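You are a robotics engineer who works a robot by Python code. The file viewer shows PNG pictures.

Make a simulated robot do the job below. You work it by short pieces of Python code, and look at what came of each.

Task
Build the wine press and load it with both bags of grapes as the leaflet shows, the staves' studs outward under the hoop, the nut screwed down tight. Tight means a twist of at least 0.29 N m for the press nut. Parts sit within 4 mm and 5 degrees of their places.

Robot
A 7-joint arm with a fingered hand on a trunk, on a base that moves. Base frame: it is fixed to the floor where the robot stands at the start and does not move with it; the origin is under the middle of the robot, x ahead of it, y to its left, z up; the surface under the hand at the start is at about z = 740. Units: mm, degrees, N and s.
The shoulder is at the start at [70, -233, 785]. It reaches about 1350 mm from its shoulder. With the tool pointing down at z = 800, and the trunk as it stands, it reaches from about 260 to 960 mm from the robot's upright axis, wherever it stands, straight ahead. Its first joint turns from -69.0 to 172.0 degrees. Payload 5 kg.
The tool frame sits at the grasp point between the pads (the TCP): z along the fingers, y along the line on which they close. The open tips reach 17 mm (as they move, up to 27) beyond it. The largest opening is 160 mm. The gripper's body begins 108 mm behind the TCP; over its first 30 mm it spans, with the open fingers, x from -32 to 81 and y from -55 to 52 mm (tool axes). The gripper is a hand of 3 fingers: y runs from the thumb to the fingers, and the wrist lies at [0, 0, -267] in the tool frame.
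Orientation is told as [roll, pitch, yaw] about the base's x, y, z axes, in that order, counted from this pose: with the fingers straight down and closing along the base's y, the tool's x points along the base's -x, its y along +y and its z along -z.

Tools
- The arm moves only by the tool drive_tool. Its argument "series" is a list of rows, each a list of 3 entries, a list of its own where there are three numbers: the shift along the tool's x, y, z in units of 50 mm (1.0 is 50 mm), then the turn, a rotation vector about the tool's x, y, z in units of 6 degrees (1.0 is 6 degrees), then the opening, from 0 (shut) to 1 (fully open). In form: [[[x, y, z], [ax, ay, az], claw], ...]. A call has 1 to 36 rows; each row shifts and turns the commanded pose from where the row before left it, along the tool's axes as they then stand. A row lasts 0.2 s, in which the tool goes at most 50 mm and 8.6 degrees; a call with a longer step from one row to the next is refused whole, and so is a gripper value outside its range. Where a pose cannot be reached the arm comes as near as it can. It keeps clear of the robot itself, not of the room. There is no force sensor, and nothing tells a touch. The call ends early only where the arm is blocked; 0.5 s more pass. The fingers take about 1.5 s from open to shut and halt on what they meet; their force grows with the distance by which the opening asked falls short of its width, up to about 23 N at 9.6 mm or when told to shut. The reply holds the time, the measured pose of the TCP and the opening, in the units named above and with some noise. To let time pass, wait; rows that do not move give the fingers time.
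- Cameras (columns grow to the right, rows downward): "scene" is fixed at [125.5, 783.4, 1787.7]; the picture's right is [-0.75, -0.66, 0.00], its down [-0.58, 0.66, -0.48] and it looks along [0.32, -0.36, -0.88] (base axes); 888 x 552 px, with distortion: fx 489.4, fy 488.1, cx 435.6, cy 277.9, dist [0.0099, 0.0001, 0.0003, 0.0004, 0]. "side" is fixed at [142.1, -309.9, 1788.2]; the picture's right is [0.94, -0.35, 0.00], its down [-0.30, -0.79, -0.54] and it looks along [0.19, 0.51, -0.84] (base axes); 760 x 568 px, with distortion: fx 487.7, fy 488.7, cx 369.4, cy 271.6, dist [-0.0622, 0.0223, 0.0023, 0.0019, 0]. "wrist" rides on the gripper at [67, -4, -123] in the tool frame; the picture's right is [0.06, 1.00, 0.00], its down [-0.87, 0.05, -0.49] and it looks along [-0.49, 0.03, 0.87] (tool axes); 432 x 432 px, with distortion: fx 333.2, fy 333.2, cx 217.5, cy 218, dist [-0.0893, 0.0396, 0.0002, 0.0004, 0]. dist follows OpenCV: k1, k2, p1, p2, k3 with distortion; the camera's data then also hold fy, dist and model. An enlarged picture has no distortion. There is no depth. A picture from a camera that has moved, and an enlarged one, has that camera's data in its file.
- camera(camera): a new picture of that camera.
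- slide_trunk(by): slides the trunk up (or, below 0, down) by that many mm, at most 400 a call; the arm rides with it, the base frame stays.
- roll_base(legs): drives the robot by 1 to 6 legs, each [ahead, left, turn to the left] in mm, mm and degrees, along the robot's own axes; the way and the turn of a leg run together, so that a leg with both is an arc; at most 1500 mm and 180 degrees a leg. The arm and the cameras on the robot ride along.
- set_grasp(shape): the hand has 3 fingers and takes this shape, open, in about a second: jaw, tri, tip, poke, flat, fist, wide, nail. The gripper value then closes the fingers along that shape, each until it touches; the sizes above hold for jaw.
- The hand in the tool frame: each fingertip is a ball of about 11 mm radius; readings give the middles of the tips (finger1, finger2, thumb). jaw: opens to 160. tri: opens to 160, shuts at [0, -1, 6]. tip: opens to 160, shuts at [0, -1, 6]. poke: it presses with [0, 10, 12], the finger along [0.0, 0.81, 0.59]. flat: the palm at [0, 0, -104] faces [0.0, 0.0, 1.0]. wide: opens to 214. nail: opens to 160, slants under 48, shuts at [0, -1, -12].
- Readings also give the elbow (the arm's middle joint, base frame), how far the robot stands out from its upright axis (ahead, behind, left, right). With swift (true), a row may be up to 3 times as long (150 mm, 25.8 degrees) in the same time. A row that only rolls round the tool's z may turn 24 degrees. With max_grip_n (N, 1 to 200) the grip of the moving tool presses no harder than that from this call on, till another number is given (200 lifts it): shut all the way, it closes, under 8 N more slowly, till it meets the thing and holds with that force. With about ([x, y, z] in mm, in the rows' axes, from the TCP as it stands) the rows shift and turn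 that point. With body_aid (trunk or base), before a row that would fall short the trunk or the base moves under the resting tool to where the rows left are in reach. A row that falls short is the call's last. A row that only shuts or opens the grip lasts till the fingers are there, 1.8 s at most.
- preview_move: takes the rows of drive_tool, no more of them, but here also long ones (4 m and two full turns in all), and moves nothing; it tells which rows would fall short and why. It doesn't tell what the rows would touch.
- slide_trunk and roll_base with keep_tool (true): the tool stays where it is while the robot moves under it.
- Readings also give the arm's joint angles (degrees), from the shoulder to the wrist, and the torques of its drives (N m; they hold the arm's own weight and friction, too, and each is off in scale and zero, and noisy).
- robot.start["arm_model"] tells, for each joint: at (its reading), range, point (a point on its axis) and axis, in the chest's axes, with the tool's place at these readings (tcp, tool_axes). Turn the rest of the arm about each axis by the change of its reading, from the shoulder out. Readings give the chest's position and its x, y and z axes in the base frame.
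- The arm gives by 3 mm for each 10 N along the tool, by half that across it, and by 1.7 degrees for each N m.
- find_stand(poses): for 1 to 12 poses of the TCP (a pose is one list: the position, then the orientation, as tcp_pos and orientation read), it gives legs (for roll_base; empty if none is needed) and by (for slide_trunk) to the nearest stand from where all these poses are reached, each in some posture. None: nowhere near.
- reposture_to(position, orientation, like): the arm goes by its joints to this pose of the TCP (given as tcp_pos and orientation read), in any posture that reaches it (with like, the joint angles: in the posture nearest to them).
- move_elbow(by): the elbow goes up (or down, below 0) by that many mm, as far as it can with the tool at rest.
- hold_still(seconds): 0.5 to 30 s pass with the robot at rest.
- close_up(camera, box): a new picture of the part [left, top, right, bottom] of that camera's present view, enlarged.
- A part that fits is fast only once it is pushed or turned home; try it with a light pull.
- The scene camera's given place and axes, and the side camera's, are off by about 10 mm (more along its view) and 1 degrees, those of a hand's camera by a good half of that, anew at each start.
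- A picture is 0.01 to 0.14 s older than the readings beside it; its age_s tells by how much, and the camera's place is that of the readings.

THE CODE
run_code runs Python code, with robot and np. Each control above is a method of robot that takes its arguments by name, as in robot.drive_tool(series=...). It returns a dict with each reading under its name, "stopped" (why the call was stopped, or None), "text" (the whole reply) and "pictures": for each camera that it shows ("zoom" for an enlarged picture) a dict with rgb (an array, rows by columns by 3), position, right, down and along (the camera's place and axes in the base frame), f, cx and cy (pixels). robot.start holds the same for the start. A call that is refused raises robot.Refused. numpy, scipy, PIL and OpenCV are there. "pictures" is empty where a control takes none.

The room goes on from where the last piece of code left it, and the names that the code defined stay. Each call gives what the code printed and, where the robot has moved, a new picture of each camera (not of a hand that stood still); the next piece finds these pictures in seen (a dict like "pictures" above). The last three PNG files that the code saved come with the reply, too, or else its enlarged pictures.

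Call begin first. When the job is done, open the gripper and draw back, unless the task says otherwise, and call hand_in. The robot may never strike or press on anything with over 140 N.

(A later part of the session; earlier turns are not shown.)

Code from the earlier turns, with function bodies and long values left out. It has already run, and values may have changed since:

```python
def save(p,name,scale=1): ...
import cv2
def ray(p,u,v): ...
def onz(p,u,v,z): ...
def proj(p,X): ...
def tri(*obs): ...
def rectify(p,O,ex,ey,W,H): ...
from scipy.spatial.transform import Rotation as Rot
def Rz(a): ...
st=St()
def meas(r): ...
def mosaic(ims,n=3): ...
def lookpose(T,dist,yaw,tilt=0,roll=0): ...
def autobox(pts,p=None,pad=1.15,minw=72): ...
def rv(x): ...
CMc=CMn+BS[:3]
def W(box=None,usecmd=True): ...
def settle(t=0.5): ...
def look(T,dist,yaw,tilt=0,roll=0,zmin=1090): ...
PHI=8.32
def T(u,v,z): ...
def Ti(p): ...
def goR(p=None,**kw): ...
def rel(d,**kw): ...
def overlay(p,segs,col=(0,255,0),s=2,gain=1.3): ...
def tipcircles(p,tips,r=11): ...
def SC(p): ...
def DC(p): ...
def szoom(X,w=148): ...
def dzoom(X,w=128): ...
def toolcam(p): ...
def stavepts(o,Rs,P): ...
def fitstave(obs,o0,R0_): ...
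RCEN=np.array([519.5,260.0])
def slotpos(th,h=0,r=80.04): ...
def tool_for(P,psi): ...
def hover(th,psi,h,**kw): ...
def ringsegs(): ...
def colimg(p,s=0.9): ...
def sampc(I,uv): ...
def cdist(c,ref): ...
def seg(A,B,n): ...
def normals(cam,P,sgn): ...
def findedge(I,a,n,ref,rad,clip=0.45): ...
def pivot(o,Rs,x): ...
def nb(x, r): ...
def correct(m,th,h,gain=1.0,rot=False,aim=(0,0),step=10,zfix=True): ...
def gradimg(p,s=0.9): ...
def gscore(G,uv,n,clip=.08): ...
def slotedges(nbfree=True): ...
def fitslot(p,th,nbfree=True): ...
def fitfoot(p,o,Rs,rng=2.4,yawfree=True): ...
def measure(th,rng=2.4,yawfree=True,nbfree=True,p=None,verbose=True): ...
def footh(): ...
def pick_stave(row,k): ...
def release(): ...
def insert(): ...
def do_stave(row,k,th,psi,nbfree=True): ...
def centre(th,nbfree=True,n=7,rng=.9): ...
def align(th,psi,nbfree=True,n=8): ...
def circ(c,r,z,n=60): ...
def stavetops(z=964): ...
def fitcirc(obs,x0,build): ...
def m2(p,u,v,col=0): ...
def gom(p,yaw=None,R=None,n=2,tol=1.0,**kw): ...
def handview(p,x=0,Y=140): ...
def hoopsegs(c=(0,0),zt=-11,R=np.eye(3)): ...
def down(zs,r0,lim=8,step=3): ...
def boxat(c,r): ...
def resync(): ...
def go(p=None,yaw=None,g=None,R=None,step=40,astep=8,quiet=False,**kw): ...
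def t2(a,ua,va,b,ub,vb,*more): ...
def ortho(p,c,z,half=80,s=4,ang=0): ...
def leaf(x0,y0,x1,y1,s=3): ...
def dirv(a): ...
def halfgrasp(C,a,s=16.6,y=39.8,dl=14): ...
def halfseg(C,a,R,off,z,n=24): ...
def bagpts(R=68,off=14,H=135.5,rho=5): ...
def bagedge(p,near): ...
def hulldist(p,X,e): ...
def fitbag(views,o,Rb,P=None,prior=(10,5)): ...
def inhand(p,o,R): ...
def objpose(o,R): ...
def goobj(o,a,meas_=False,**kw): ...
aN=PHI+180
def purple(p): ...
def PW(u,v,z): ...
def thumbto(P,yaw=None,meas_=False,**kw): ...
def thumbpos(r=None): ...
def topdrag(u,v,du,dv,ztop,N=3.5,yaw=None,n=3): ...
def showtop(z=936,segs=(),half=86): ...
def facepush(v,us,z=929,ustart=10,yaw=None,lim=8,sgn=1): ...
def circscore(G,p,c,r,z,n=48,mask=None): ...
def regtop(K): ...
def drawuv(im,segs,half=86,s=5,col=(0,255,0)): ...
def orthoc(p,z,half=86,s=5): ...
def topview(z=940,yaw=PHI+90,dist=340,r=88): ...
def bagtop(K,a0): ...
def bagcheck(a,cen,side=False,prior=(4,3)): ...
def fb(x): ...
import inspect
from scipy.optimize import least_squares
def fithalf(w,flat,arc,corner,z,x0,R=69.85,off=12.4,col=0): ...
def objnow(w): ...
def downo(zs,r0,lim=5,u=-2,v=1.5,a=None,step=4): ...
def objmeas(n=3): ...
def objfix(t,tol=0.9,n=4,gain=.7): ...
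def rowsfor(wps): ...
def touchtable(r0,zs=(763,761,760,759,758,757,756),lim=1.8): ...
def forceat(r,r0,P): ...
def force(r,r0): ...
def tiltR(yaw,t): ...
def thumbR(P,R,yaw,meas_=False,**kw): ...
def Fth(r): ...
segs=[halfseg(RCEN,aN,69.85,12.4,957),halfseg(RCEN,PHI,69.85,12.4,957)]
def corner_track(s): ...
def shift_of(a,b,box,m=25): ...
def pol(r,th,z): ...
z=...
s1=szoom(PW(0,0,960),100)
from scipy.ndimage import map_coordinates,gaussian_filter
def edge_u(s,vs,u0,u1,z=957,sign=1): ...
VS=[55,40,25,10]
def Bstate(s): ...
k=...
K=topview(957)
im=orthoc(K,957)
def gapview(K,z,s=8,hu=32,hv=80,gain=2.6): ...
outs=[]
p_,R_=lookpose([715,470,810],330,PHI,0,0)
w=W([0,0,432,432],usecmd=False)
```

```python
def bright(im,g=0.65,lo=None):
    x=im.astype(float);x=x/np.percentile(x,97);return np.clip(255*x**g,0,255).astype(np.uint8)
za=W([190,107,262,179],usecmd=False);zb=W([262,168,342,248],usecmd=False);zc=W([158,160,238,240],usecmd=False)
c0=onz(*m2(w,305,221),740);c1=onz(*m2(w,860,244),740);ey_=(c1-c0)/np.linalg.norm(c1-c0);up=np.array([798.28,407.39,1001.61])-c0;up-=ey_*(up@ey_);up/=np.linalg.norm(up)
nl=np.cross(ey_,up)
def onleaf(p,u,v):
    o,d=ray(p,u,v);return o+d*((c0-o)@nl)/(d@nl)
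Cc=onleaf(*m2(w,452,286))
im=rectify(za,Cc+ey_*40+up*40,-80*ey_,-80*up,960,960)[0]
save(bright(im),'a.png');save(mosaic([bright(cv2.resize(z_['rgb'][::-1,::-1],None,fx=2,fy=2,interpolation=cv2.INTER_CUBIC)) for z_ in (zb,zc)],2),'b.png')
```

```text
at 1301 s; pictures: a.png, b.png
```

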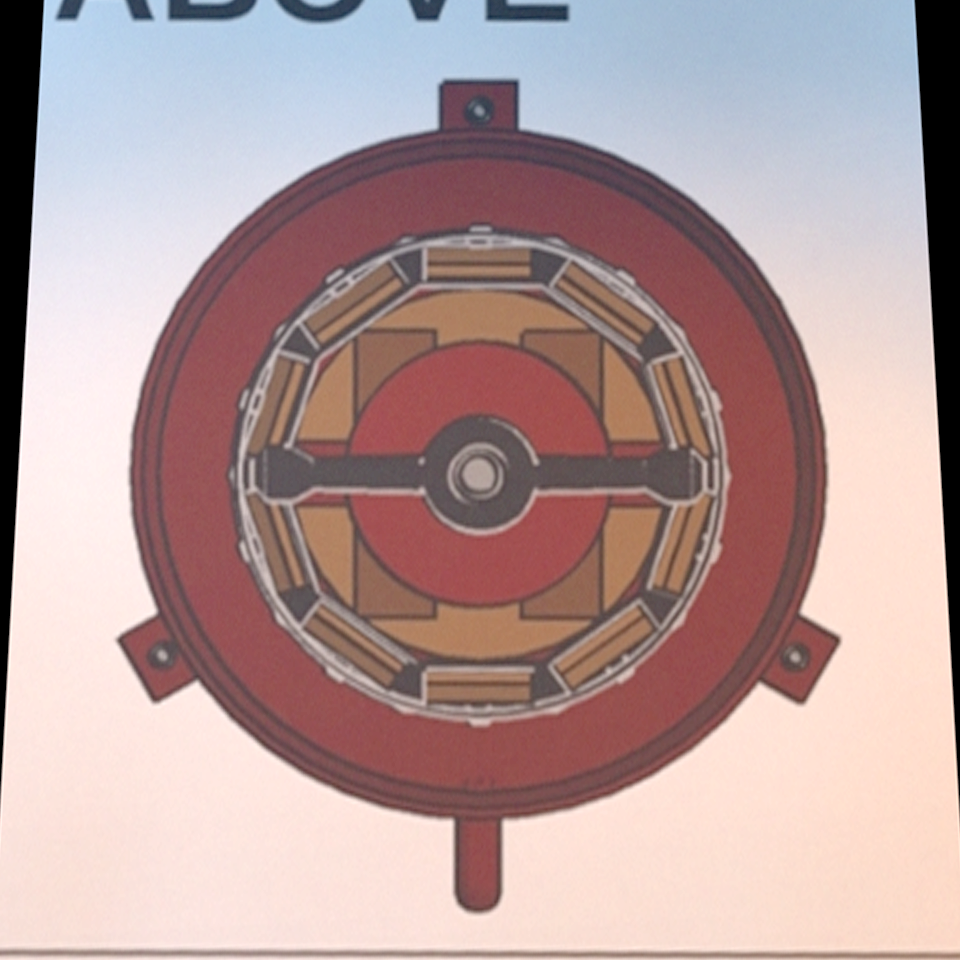

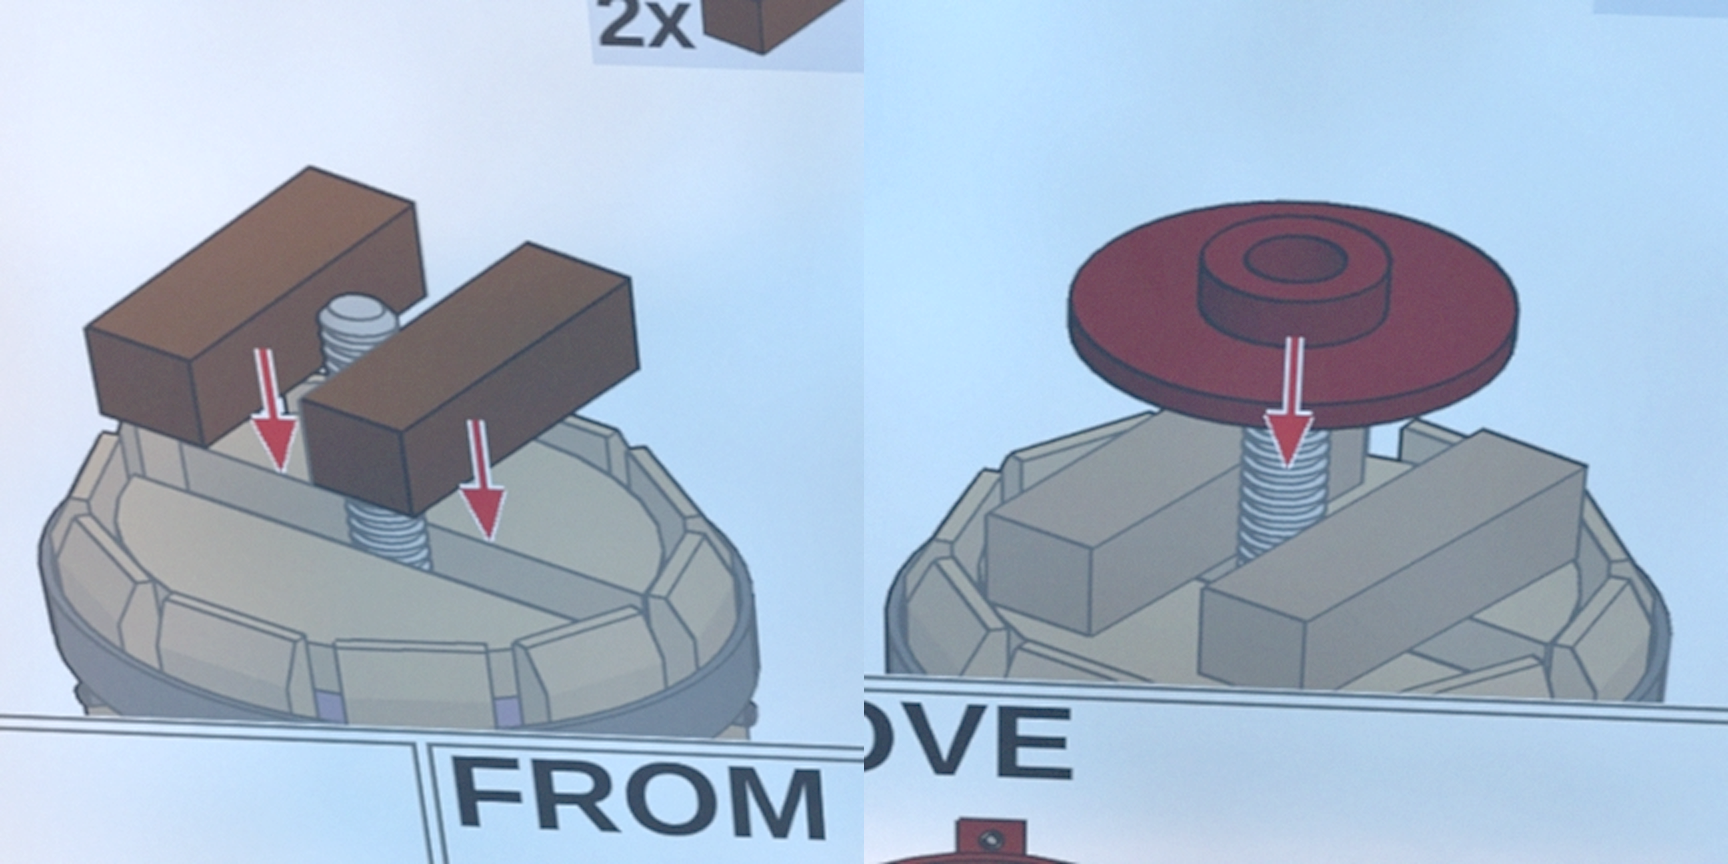

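```python
look([487,683,768],270,PHI,25,0,zmin=900)
wa=W(boxat([487,683,768],70),usecmd=False)
go([500,620,980],PHI+20,quiet=True)
look([487,683,768],270,PHI+70,0,0,zmin=900)
wb=W(boxat([487,683,768],70),usecmd=False)
save(mosaic([overlay(wa,[]),overlay(wb,[])],2),'a.png')
```

```text
go [476.83 677.16 900.  ] 8.3 err [-0.23 -1.06 -0.3 ] [-0.15 -0.22  0.16] open 159.0 q [  85    1 -122   61  -64   34   80]
go [477.99 618.18 900.  ] 78.3 err [-1.09  0.02 -0.9 ] [0.04 0.2  0.18] open 159.0 q [  93    7 -128   90  -53    3   29]
at 1307 s; pictures: scene, wrist, side, a.png
```

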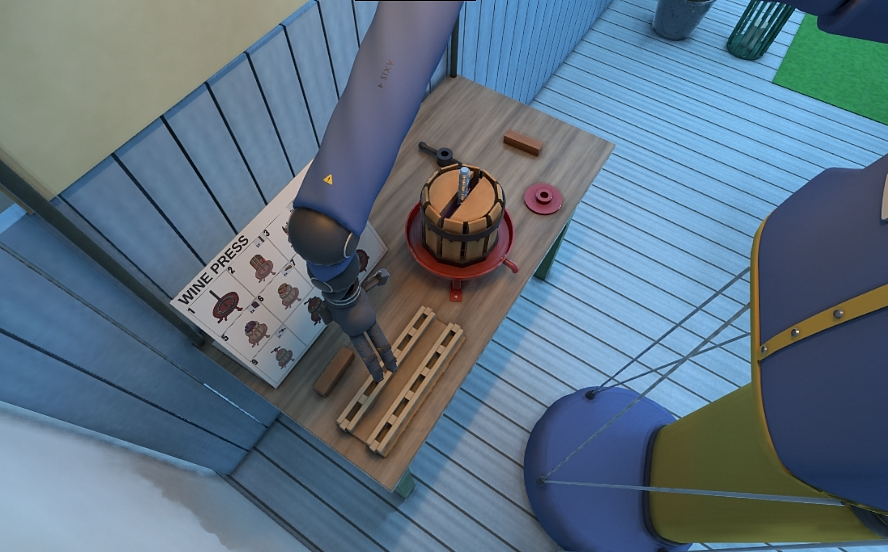

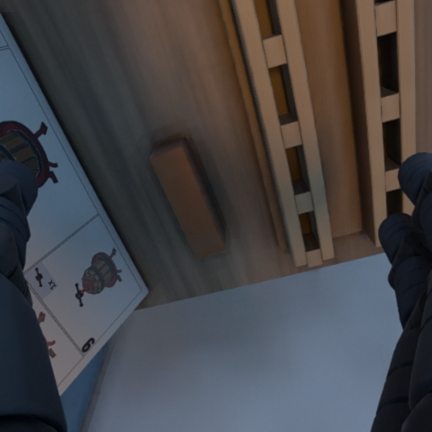

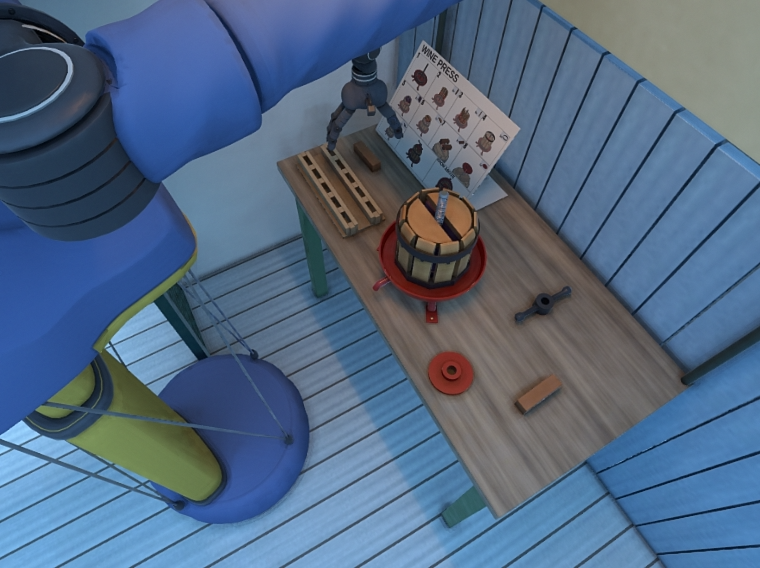

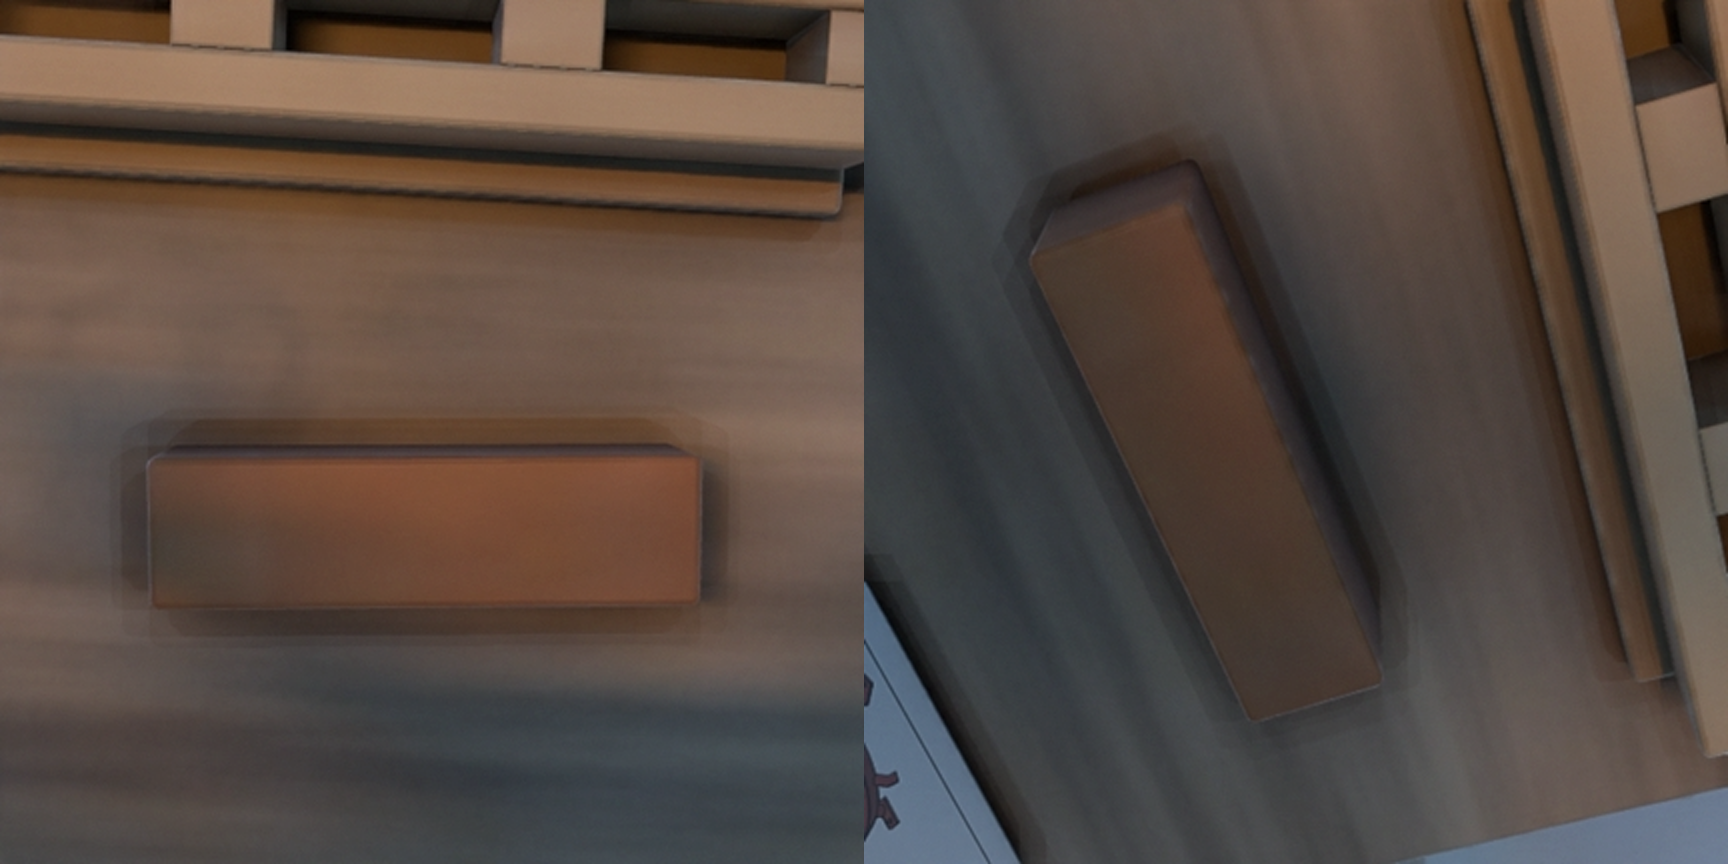

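```python
A=[(146,460),(701,456),(700,604),(151,609)];B=[(1186,201),(1383,684),(1252,723),(1029,259)]
for a_,b_ in zip(A,B): print(tri(m2(wa,*a_),m2(wb,*b_,1)))
def boxfit(P):
    P=np.array(P);c=P.mean(0);L=(P[1]-P[0]+P[2]-P[3])/2;Wd=(P[3]-P[0]+P[2]-P[1])/2;return c,np.degrees(np.arctan2(L[1],L[0])),np.linalg.norm(L),np.linalg.norm(Wd)
f1=boxfit([onz(*m2(wa,*a_),768.5) for a_ in A]);f2=boxfit([onz(*m2(wb,*b_,1),768.5) for b_ in B]);print(f1,f2)
BL,BW,BH=106.5,28.6,28.6
def blockseg(c,a,z=None,full=False):
    z=c[2] if z is None else z;P=[np.array([c[0],c[1],z])+dirv(a)*i*BL/2+dirv(a+90)*j*BW/2 for i,j in [(-1,-1),(1,-1),(1,1),(-1,1),(-1,-1)]]
    out=[np.array(P)]
    if full: out+=[np.array(P)-[0,0,BH]]+[np.array([q,q-[0,0,BH]]) for q in P[:4]]
    return out
B2=(f1[0]+f2[0])/2;aB2=(f1[1]+f2[1])/2
yg=aB2-90
go([B2[0],B2[1],900],yg,g=0.8)
r=gom([B2[0],B2[1],800],yg)
w=W([0,0,432,432],usecmd=False)
save(overlay(w,blockseg(B2,aB2,full=True)+tipcircles(w,r['fingertips'])),'a.png');print(r['fingertips'])
```

```text
(array([506.6 , 629.87, 768.3 ]), [0.9, 0.9])
(array([485.41, 735.23, 768.39]), [0.3, 0.3])
(array([513.9 , 741.44, 767.92]), [0.5, 0.5])
(array([535.33, 636.1 , 768.51]), [0.5, 0.5])
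(array([510.84, 685.61, 768.5 ]), np.float64(101.62555104062199), np.float64(107.49307211965287), np.float64(29.184220234155337)) (array([509.72, 685.5 , 768.5 ]), np.float64(101.31946415482393), np.float64(107.2095875995914), np.float64(29.261902732709082))
go [510.28 685.55 900.  ] 11.5 err [ 0.32 -0.85 -1.6 ] [0.   0.   0.13] open 126.8 q [  84    5 -115   75  -64    1   85]
at [510.5, 685.1, 800.8] [0.1, 0.0, 11.7] open 126.8 q [  78    2 -117   66  -60   -1   80]
[[14.6, 73.6, 6.8], [-14.9, 73.6, 5.5], [-0.2, -76.0, 5.0]]
at 1314 s; pictures: scene, wrist, side, a.png
```

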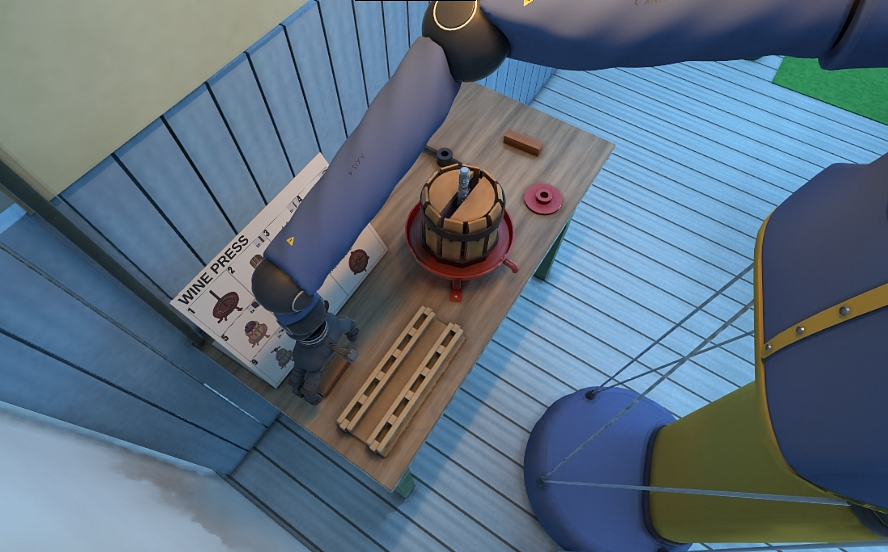

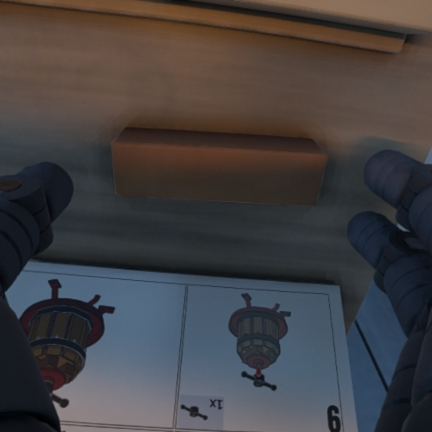

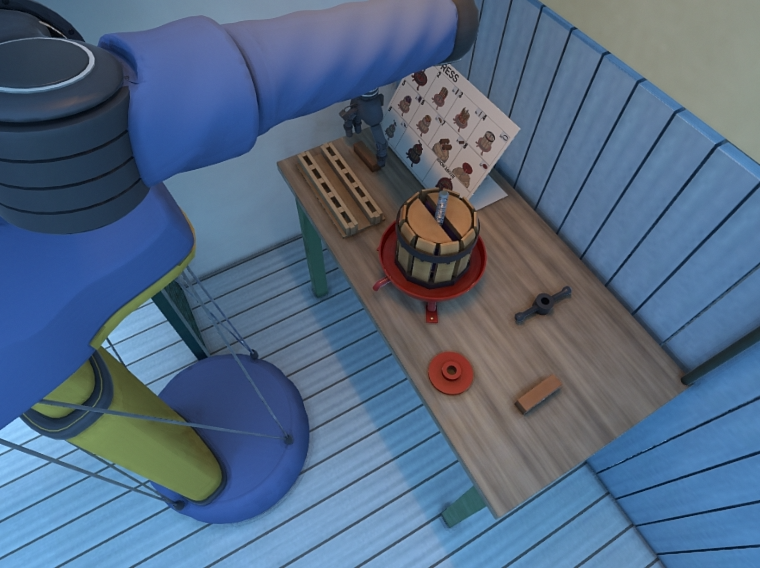

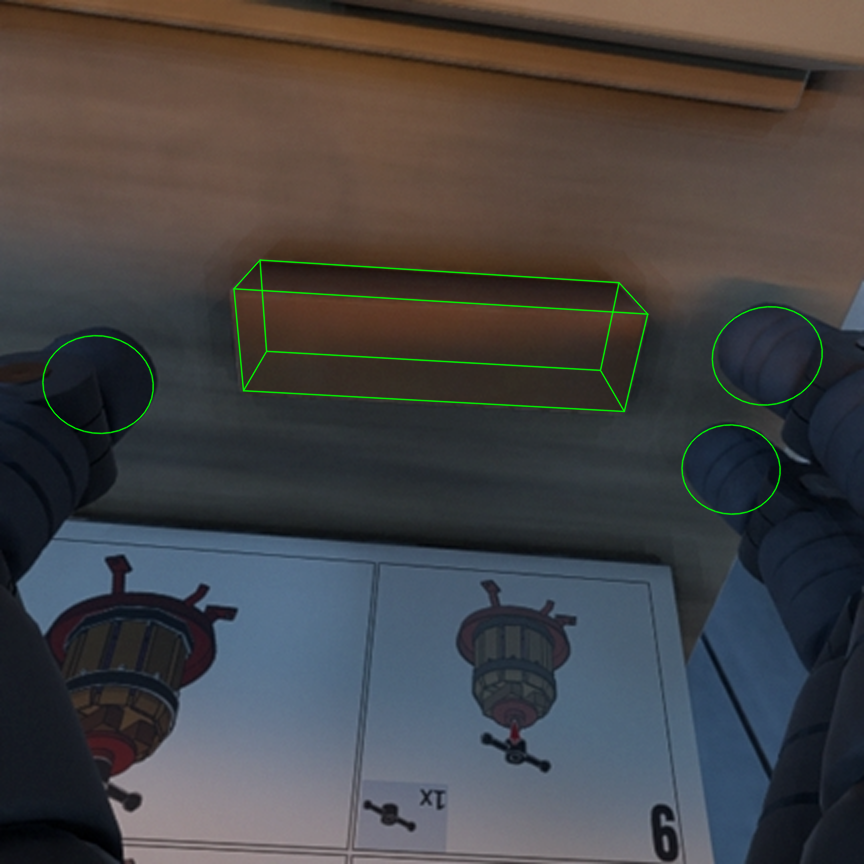

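```python
BL,BW,BH=107.3,29.0,28.5
def gripblock(B,z=770):
    r=gom([B[0],B[1],780],step=8)
    r0=gom([B[0],B[1],z],step=4)
    for g in [0.74,0.70,0.66,0.62,0.58,0.5]:
        r=goR(g=g,quiet=True,max_grip_n=14);r=settle();print(g,r['opening'],r['fingertips'],r['tcp_pos'],force(r,r0))
    zt=np.mean([rel([0,0,0],quiet=True)['tcp_pos'][2] for i in range(2)])
    rel([0,0,8],step=4,quiet=True);rel([0,0,22],step=8,quiet=True);r=settle();print(r['opening'],r['fingertips'],force(r,r0))
    return zt
zt=gripblock(B2);print(zt)
w=W([60,60,372,372],usecmd=False)
o=np.array([B2[0],B2[1],w['tp'][2]-(zt-768.5)])
save(overlay(w,blockseg(o,aB2,full=True)),'a.png')
```

```text
at [510.0, 685.3, 780.7] [0.1, 0.0, 11.7] open 126.8 q [  77    1 -119   64  -58    0   80]
at [508.7, 686.4, 770.0] [0.0, 0.0, 11.7] open 126.8 q [  76    1 -119   63  -58    0   79]
0.74 117.3 [[14.9, 70.3, 6.0], [-14.6, 69.8, 5.5], [-0.6, -71.1, 4.6]] [508.7, 686.3, 769.9] [-0.18 -0.94  0.43]
0.7 111.5 [[14.8, 65.4, 7.3], [-14.4, 67.2, 6.2], [0.3, -68.0, 4.4]] [508.7, 686.3, 769.9] [-0.24 -0.41  0.33]
0.66 103.4 [[14.6, 61.7, 7.6], [-15.1, 64.4, 5.9], [0.7, -63.9, 5.1]] [508.6, 686.4, 769.9] [-0.14 -0.03 -0.75]
0.62 101.8 [[15.4, 59.4, 6.8], [-15.4, 64.7, 6.2], [0.5, -62.0, 4.9]] [508.5, 686.5, 769.9] [-0.19  0.28 -1.03]
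0.58 97.5 [[15.6, 55.2, 7.0], [-15.0, 63.9, 6.2], [-0.2, -59.3, 5.3]] [508.7, 686.3, 770.0] [-0.09 -0.61  0.27]
0.5 96.7 [[15.7, 53.1, 7.9], [-15.0, 63.9, 6.2], [-0.2, -59.3, 5.3]] [508.7, 686.3, 769.8] [-0.22 -0.56  0.21]
96.6 [[15.7, 53.1, 7.9], [-15.0, 63.9, 6.2], [-0.2, -59.3, 5.3]] [ 0.21  0.27 -1.3 ]
769.8
at 1332 s; pictures: scene, wrist, side, a.png
```

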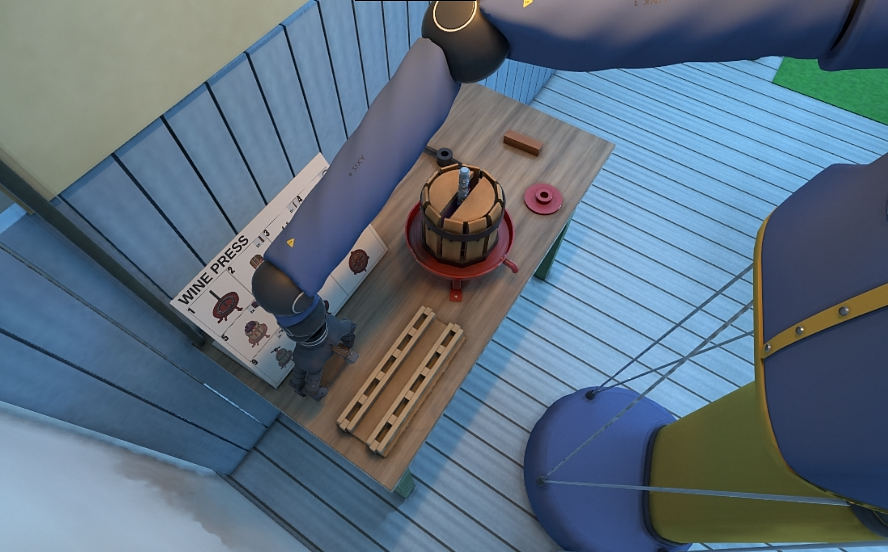

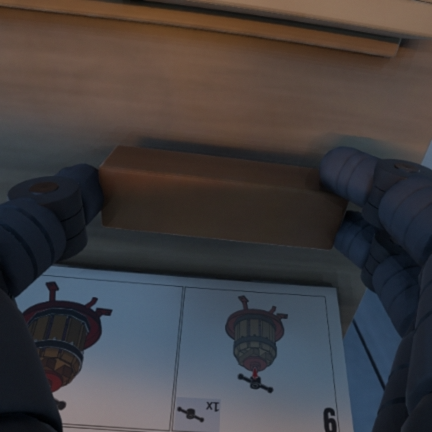

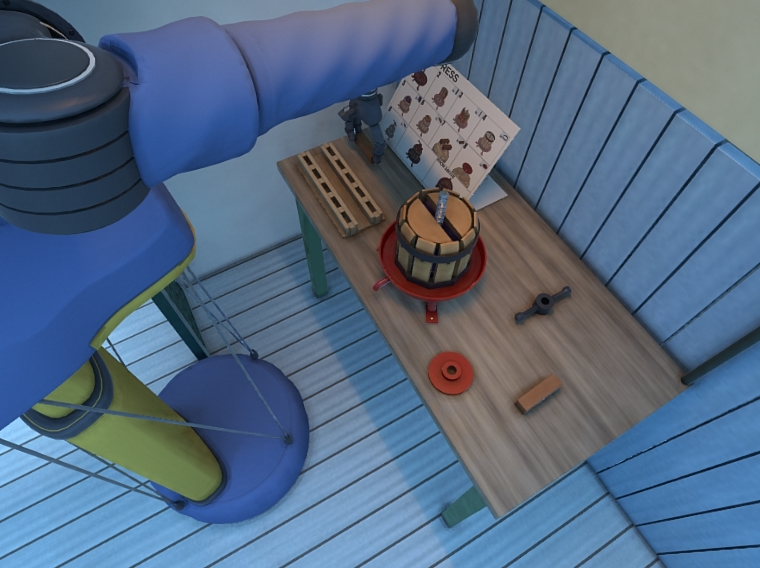

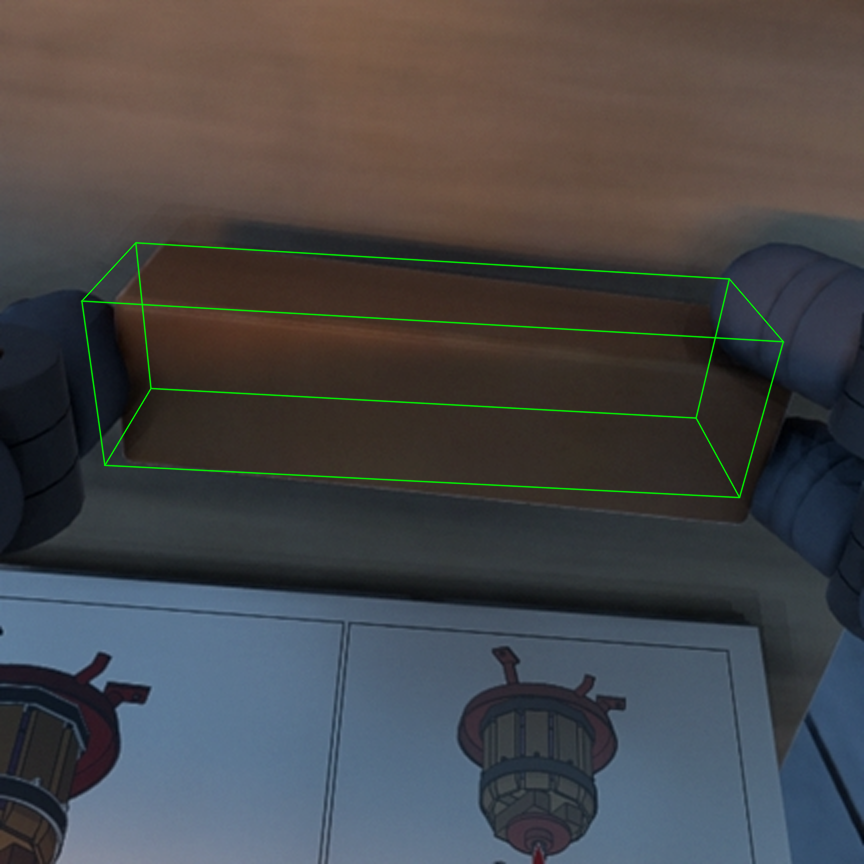

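```python
rel([0,0,60],step=15,quiet=True)
go([490,600,1000],yg+20,quiet=True,step=25)
go([470,470,1085],98.3,step=25,astep=6);settle()
w=W([70,70,370,370],usecmd=False);print(st.last['fingertips'])
save(bright(cv2.resize(w['rgb'],None,fx=2,fy=2,interpolation=cv2.INTER_CUBIC),0.8),'a.png')
sA=szoom(w['tp']-[0,0,10],90);dA=dzoom(w['tp']-[0,0,10],100)
save(sA,'b.png');save(dA,'c.png')
```

```text
go [ 470.  470. 1085.] 98.3 err [-0.7 -0.7  0.1] [-0.08 -0.11 -0.2 ] open 96.1 q [ 108   25 -122  114  -62    5   13]
[[15.7, 53.1, 7.9], [-15.0, 63.9, 6.2], [-0.2, -59.3, 5.3]]
at 1338 s; pictures: scene, wrist, side, a.png, b.png, c.png
```

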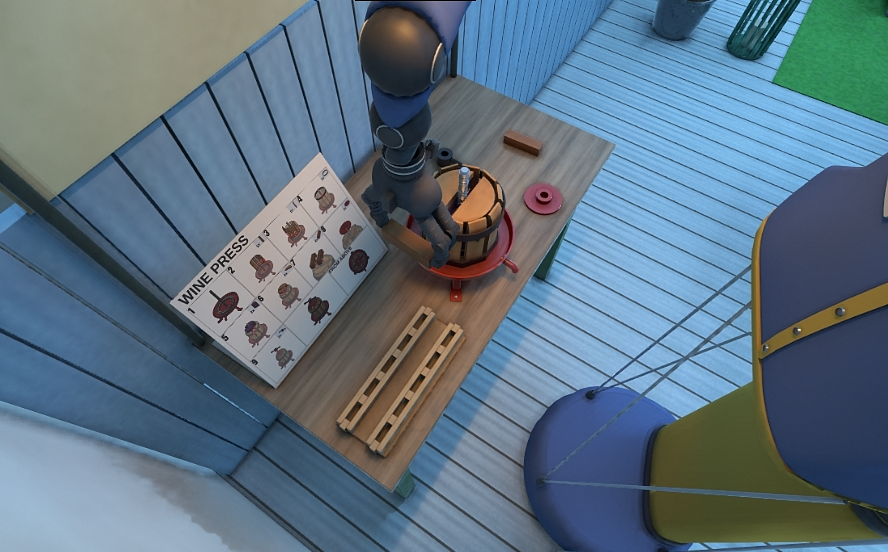

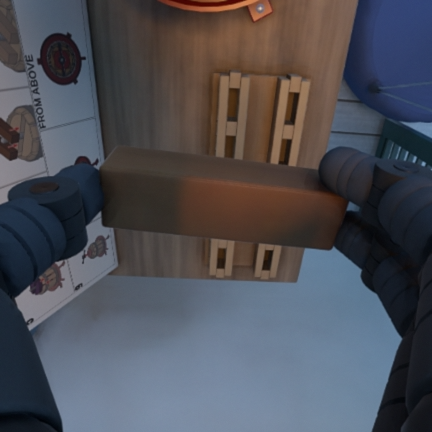

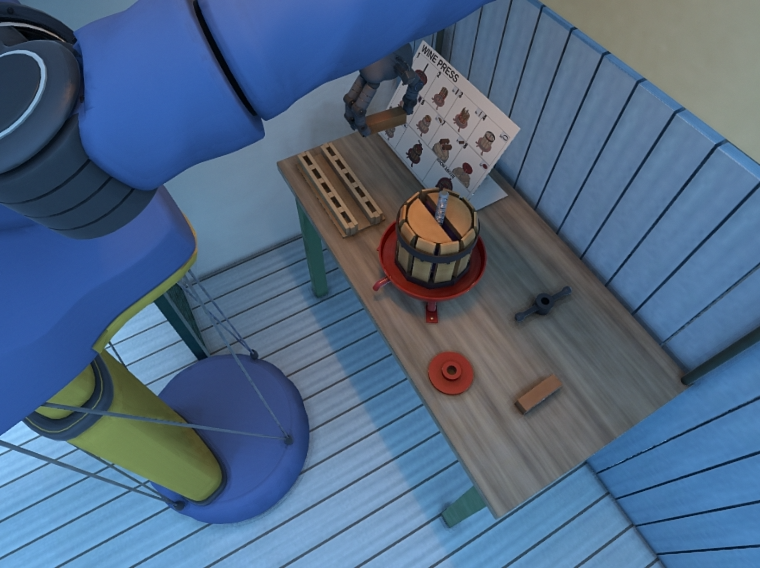

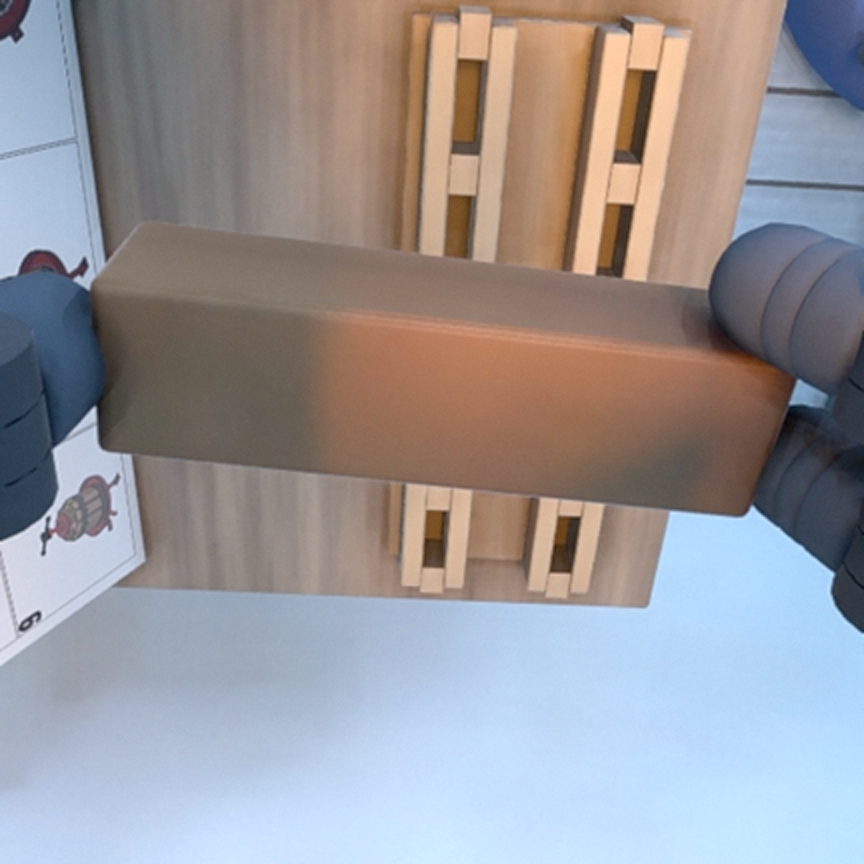

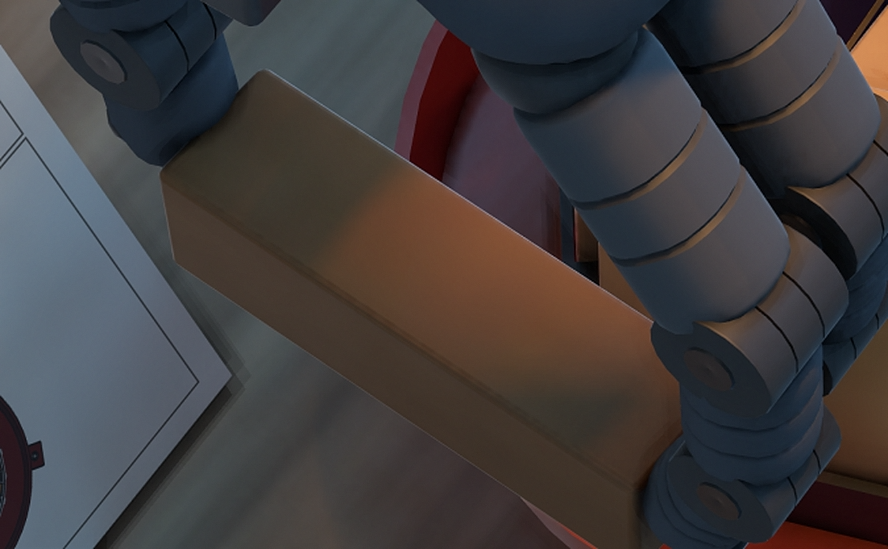

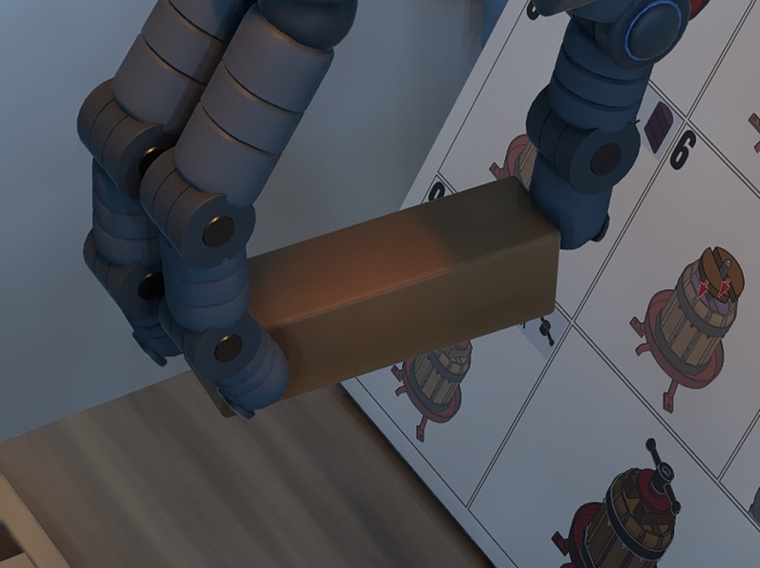

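```python
def fitblock(obs,edges,o0,a0):
    views=[];[views.append(p) for p,_,_ in obs if not any(p is v for v in views)]
    def pose(x): return x[:3],Rot.from_rotvec(x[3:6],degrees=True).as_matrix()@Rz(a0)
    def pt(o,R,c): return o+R@(np.array(c)*[BL/2,BW/2,BH])
    def f(x):
        o,R=pose(x);res=[]
        for p,c,uv in obs:
            k=[v is p for v in views].index(True);d=proj(p,[pt(o,R,c)])[0]-uv
            if k>0: d=d+x[6+2*(k-1):8+2*(k-1)]
            res+=list(d*np.linalg.norm(o-p['position'])/p['f'])
        for p,c1,c2,uv in edges:
            a,b=proj(p,[pt(o,R,c1),pt(o,R,c2)]);n=np.array([a[1]-b[1],b[0]-a[0]]);n/=np.linalg.norm(n);res.append((np.array(uv)-a)@n*np.linalg.norm(o-p['position'])/p['f'])
        res+=list(x[6:]*0.03);return np.array(res)
    s=least_squares(f,np.r_[o0,0,0,0,np.zeros(2*(len(views)-1))]);print(np.round(s.x,1),np.round(s.fun,1));return pose(s.x)
h=lambda u,v:np.array([(u+.5)/2-.5,(v+.5)/2-.5])
obs=[(w,(-1,1,0),h(90,291)),(w,(-1,-1,0),h(99,449)),(w,(1,-1,0),h(746,518)),(w,(-1,1,-1),h(143,221)),
(sA,(-1,1,0),(263,68)),(sA,(-1,-1,0),(160,173)),(sA,(-1,-1,-1),(174,261)),(sA,(1,-1,0),(642,489)),
(dA,(-1,1,0),(560,231)),(dA,(-1,1,-1),(556,311)),(dA,(-1,-1,0),(516,175)),(dA,(1,1,-1),(225,419))]
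edges=[(w,(-1,1,0),(1,1,0),h(500,338)),(w,(-1,1,-1),(1,1,-1),h(700,289)),(w,(1,1,0),(1,-1,0),h(796,380))]
o,R=fitblock(obs,edges,w['tp'],188.3)
st.bo,st.bR=inhand(w,o,R);print(st.bo,st.bR)
def boxsegs(o,R):
    P=[o+R@[i*BL/2,j*BW/2,0] for i,j in [(-1,-1),(1,-1),(1,1),(-1,1),(-1,-1)]];d=R@[0,0,-BH]
    return [np.array(P),np.array(P)+d]+[np.array([q,q+d]) for q in P[:4]]
print('tips in block frame',[np.round(st.bR.T@(np.array(t)-st.bo),1) for t in st.last['fingertips']])
save(overlay(w,boxsegs(o,R)),'a.png')
```

```text
[ 466.   473.3 1082.2   -1.5    0.1   -3.8    3.2  -13.2    3.    -6. ] [-0.  -0.5  0.3  0.7 -0.2  0.2 -0.3  0.3  0.  -0.3 -0.1  0.4  0.6 -0.1 -0.6  0.1  0.2  0.3 -0.2  0.1 -0.4 -0.3  0.4 -0.1  0.6  0.   0.2  0.1 -0.4  0.1 -0.2]
[-5.24  2.95  2.41] [[-0.06  1.   -0.02]
 [ 1.    0.06 -0.01]
 [-0.   -0.02 -1.  ]]
tips in block frame [array([48.7, 23.9, -6.3]), array([61.4, -6. , -3.9]), array([-62.5,   1.1,  -2.6])]
at 1338 s; pictures: a.png
```

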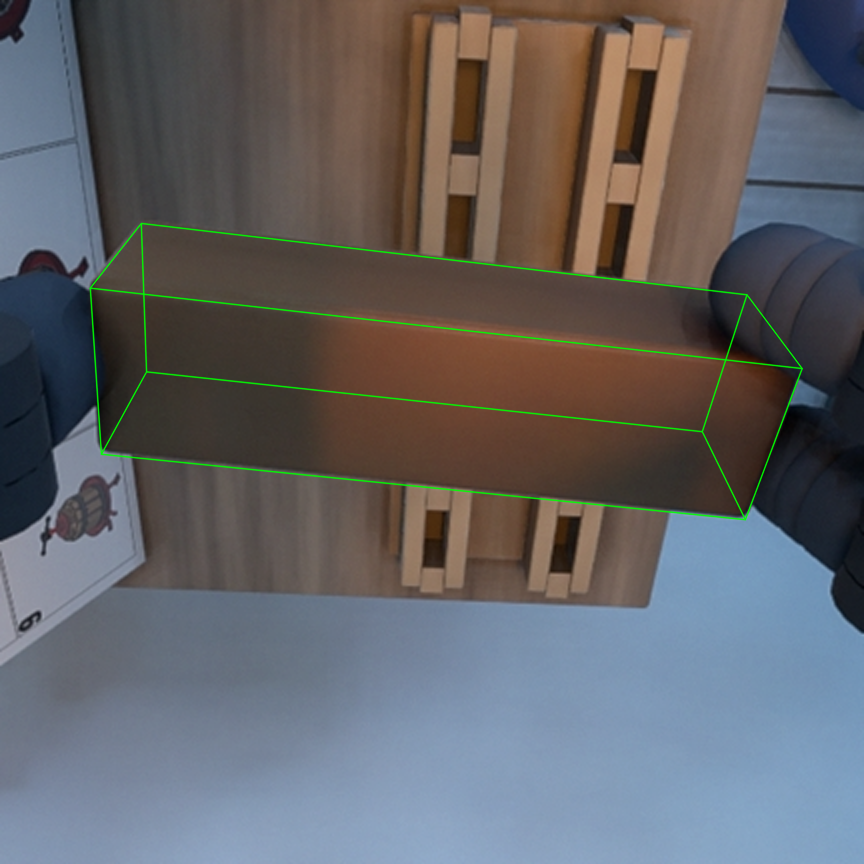

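```python
goobj(PW(0,36,1080),aN,meas_=True)
r0=goobj(PW(0,33,1030),aN,meas_=True,step=12)
r0=goobj(PW(0,31.5,1000),aN,meas_=True,step=8)
objfix([0,31.2,992],tol=0.9,gain=.55)
w=W([0,0,432,432],usecmd=False);o=w['tp']+w['tR']@st.bo;R=w['tR']@st.bR
tgt=boxsegs(PW(0,31.2,985.5),Rz(aN))
im=overlay(w,boxsegs(o,R)+[circ(RCEN,7.3,1037.9)]+segs);save(im,'a.png')
save(overlay(szoom(PW(0,10,975),100),tgt+segs,s=1),'b.png')
```

```text
at [518.0, 292.1, 1082.5] [-0.2, -1.1, 101.7] open 96.0 q [ 109   45 -125  122  -64    0   -4]
at [517.6, 287.4, 1033.7] [-0.5, -1.4, 101.8] open 96.0 q [ 102   46 -123  120  -64   -5   -7]
at [519.4, 286.9, 1001.8] [-0.5, -1.3, 101.7] open 95.9 q [ 100   46 -124  118  -62   -7   -8]
obj [  0.5  31.8 999.5] 188.1
obj [  0.6  31.  995.3] 188.1
obj [ -0.4  31.9 994.2] 188.1
obj [  0.1  30.8 993.2] 188.1
at 1356 s; pictures: scene, wrist, side, a.png, b.png
```

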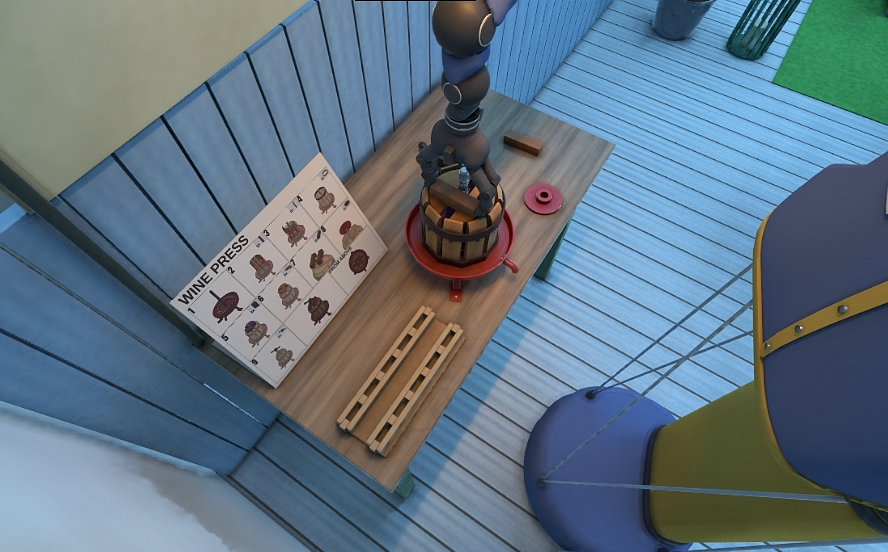

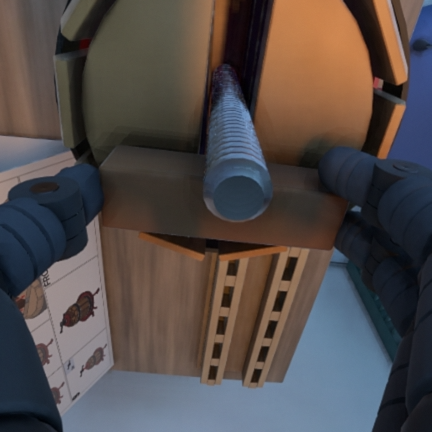

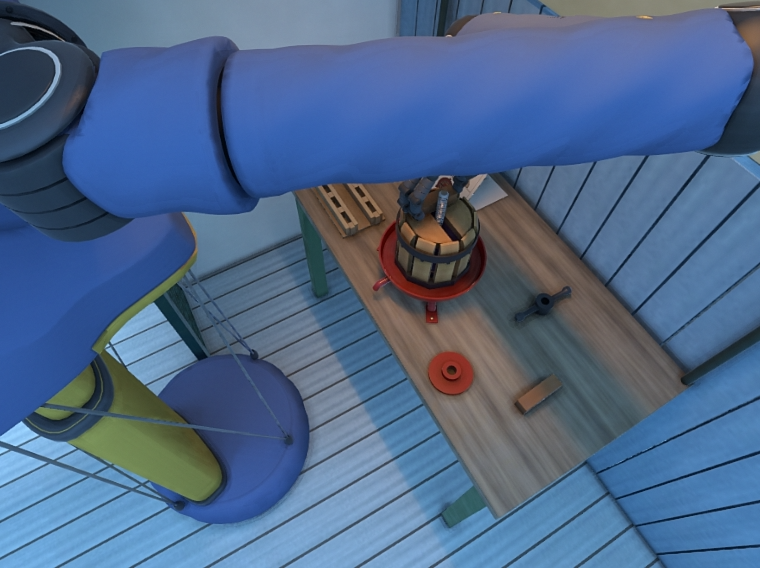

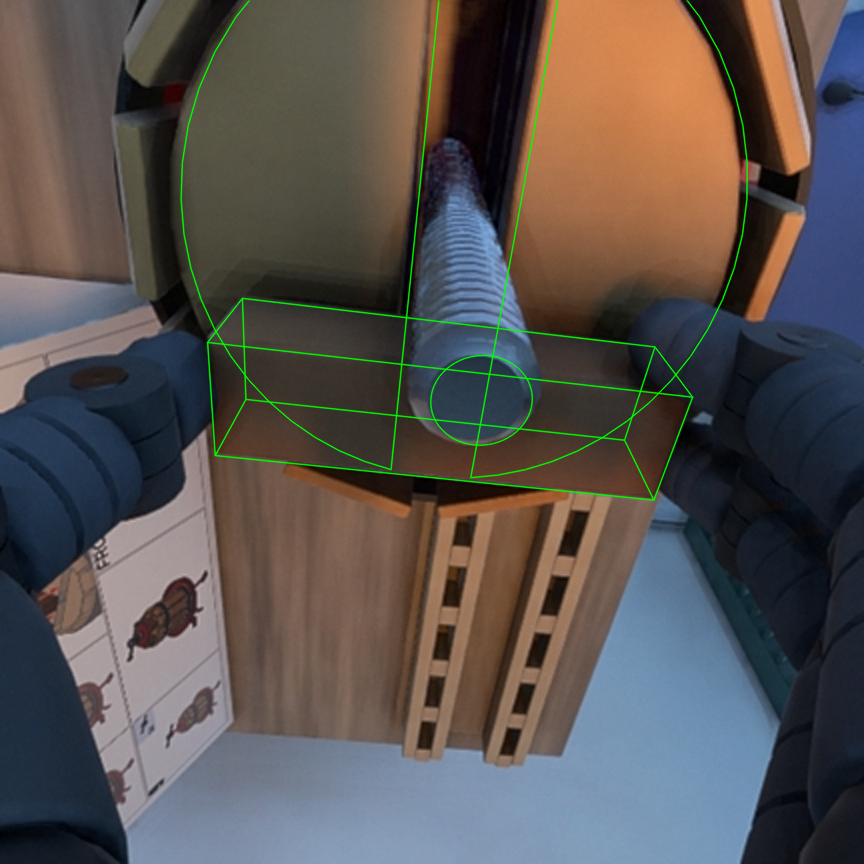

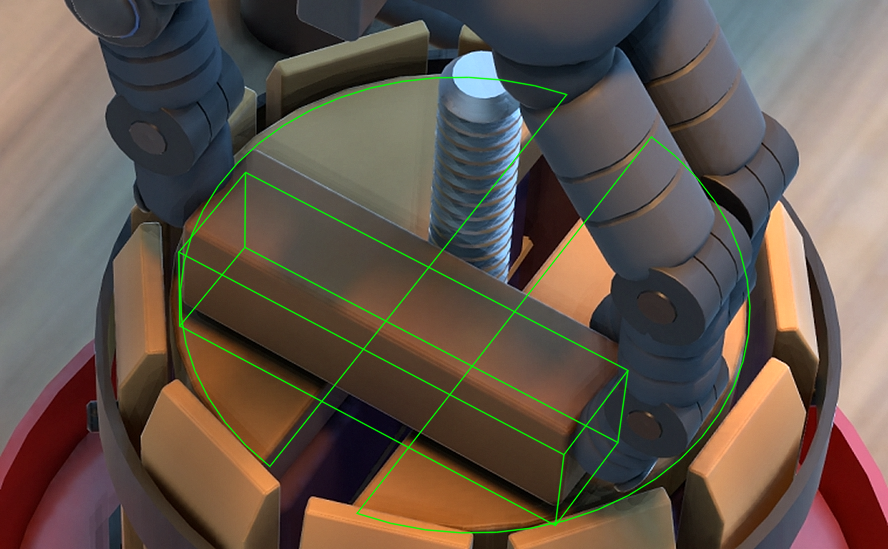

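```python
def setdown(u,v,zs,lim=2.0):
    r0=settle()
    for z in zs:
        P,a=objmeas(2);e=np.array([u,v,z])-P;e[:2]*=0.5*(z>zs[-1]+4)
        rel(T(*e),quiet=True,step=2);r=settle();F=force(r,r0);p_,R_=meas(r);print(z,np.round(Ti(p_+R_@st.bo-[*RCEN,0]),1),np.round(Ti(F),1))
        if F[2]>lim: return True
    return False
ok=setdown(0,31.2,[990,988.5,987,986,985,984,983,982])
s1=szoom(PW(0,10,975),100);save(overlay(s1,tgt,s=1),'a.png');print(ok,objmeas())
```

```text
990 [ -1.6  31.8 990.2] [ 0.3  0.6 -0.5]
988.5 [ -1.   31.5 987.9] [ 0.5 -0.2 -0.4]
987 [ -0.9  30.1 987.9] [ 0.4 -0.2  0.5]
986 [  0.6  31.2 986. ] [0.4 0.8 1.8]
985 [  0.6  31.1 985.7] [0.2 1.2 6.1]
True (array([  0.56,  31.15, 985.71]), np.float64(188.22117283287471))
at 1365 s; pictures: scene, wrist, side, a.png
```

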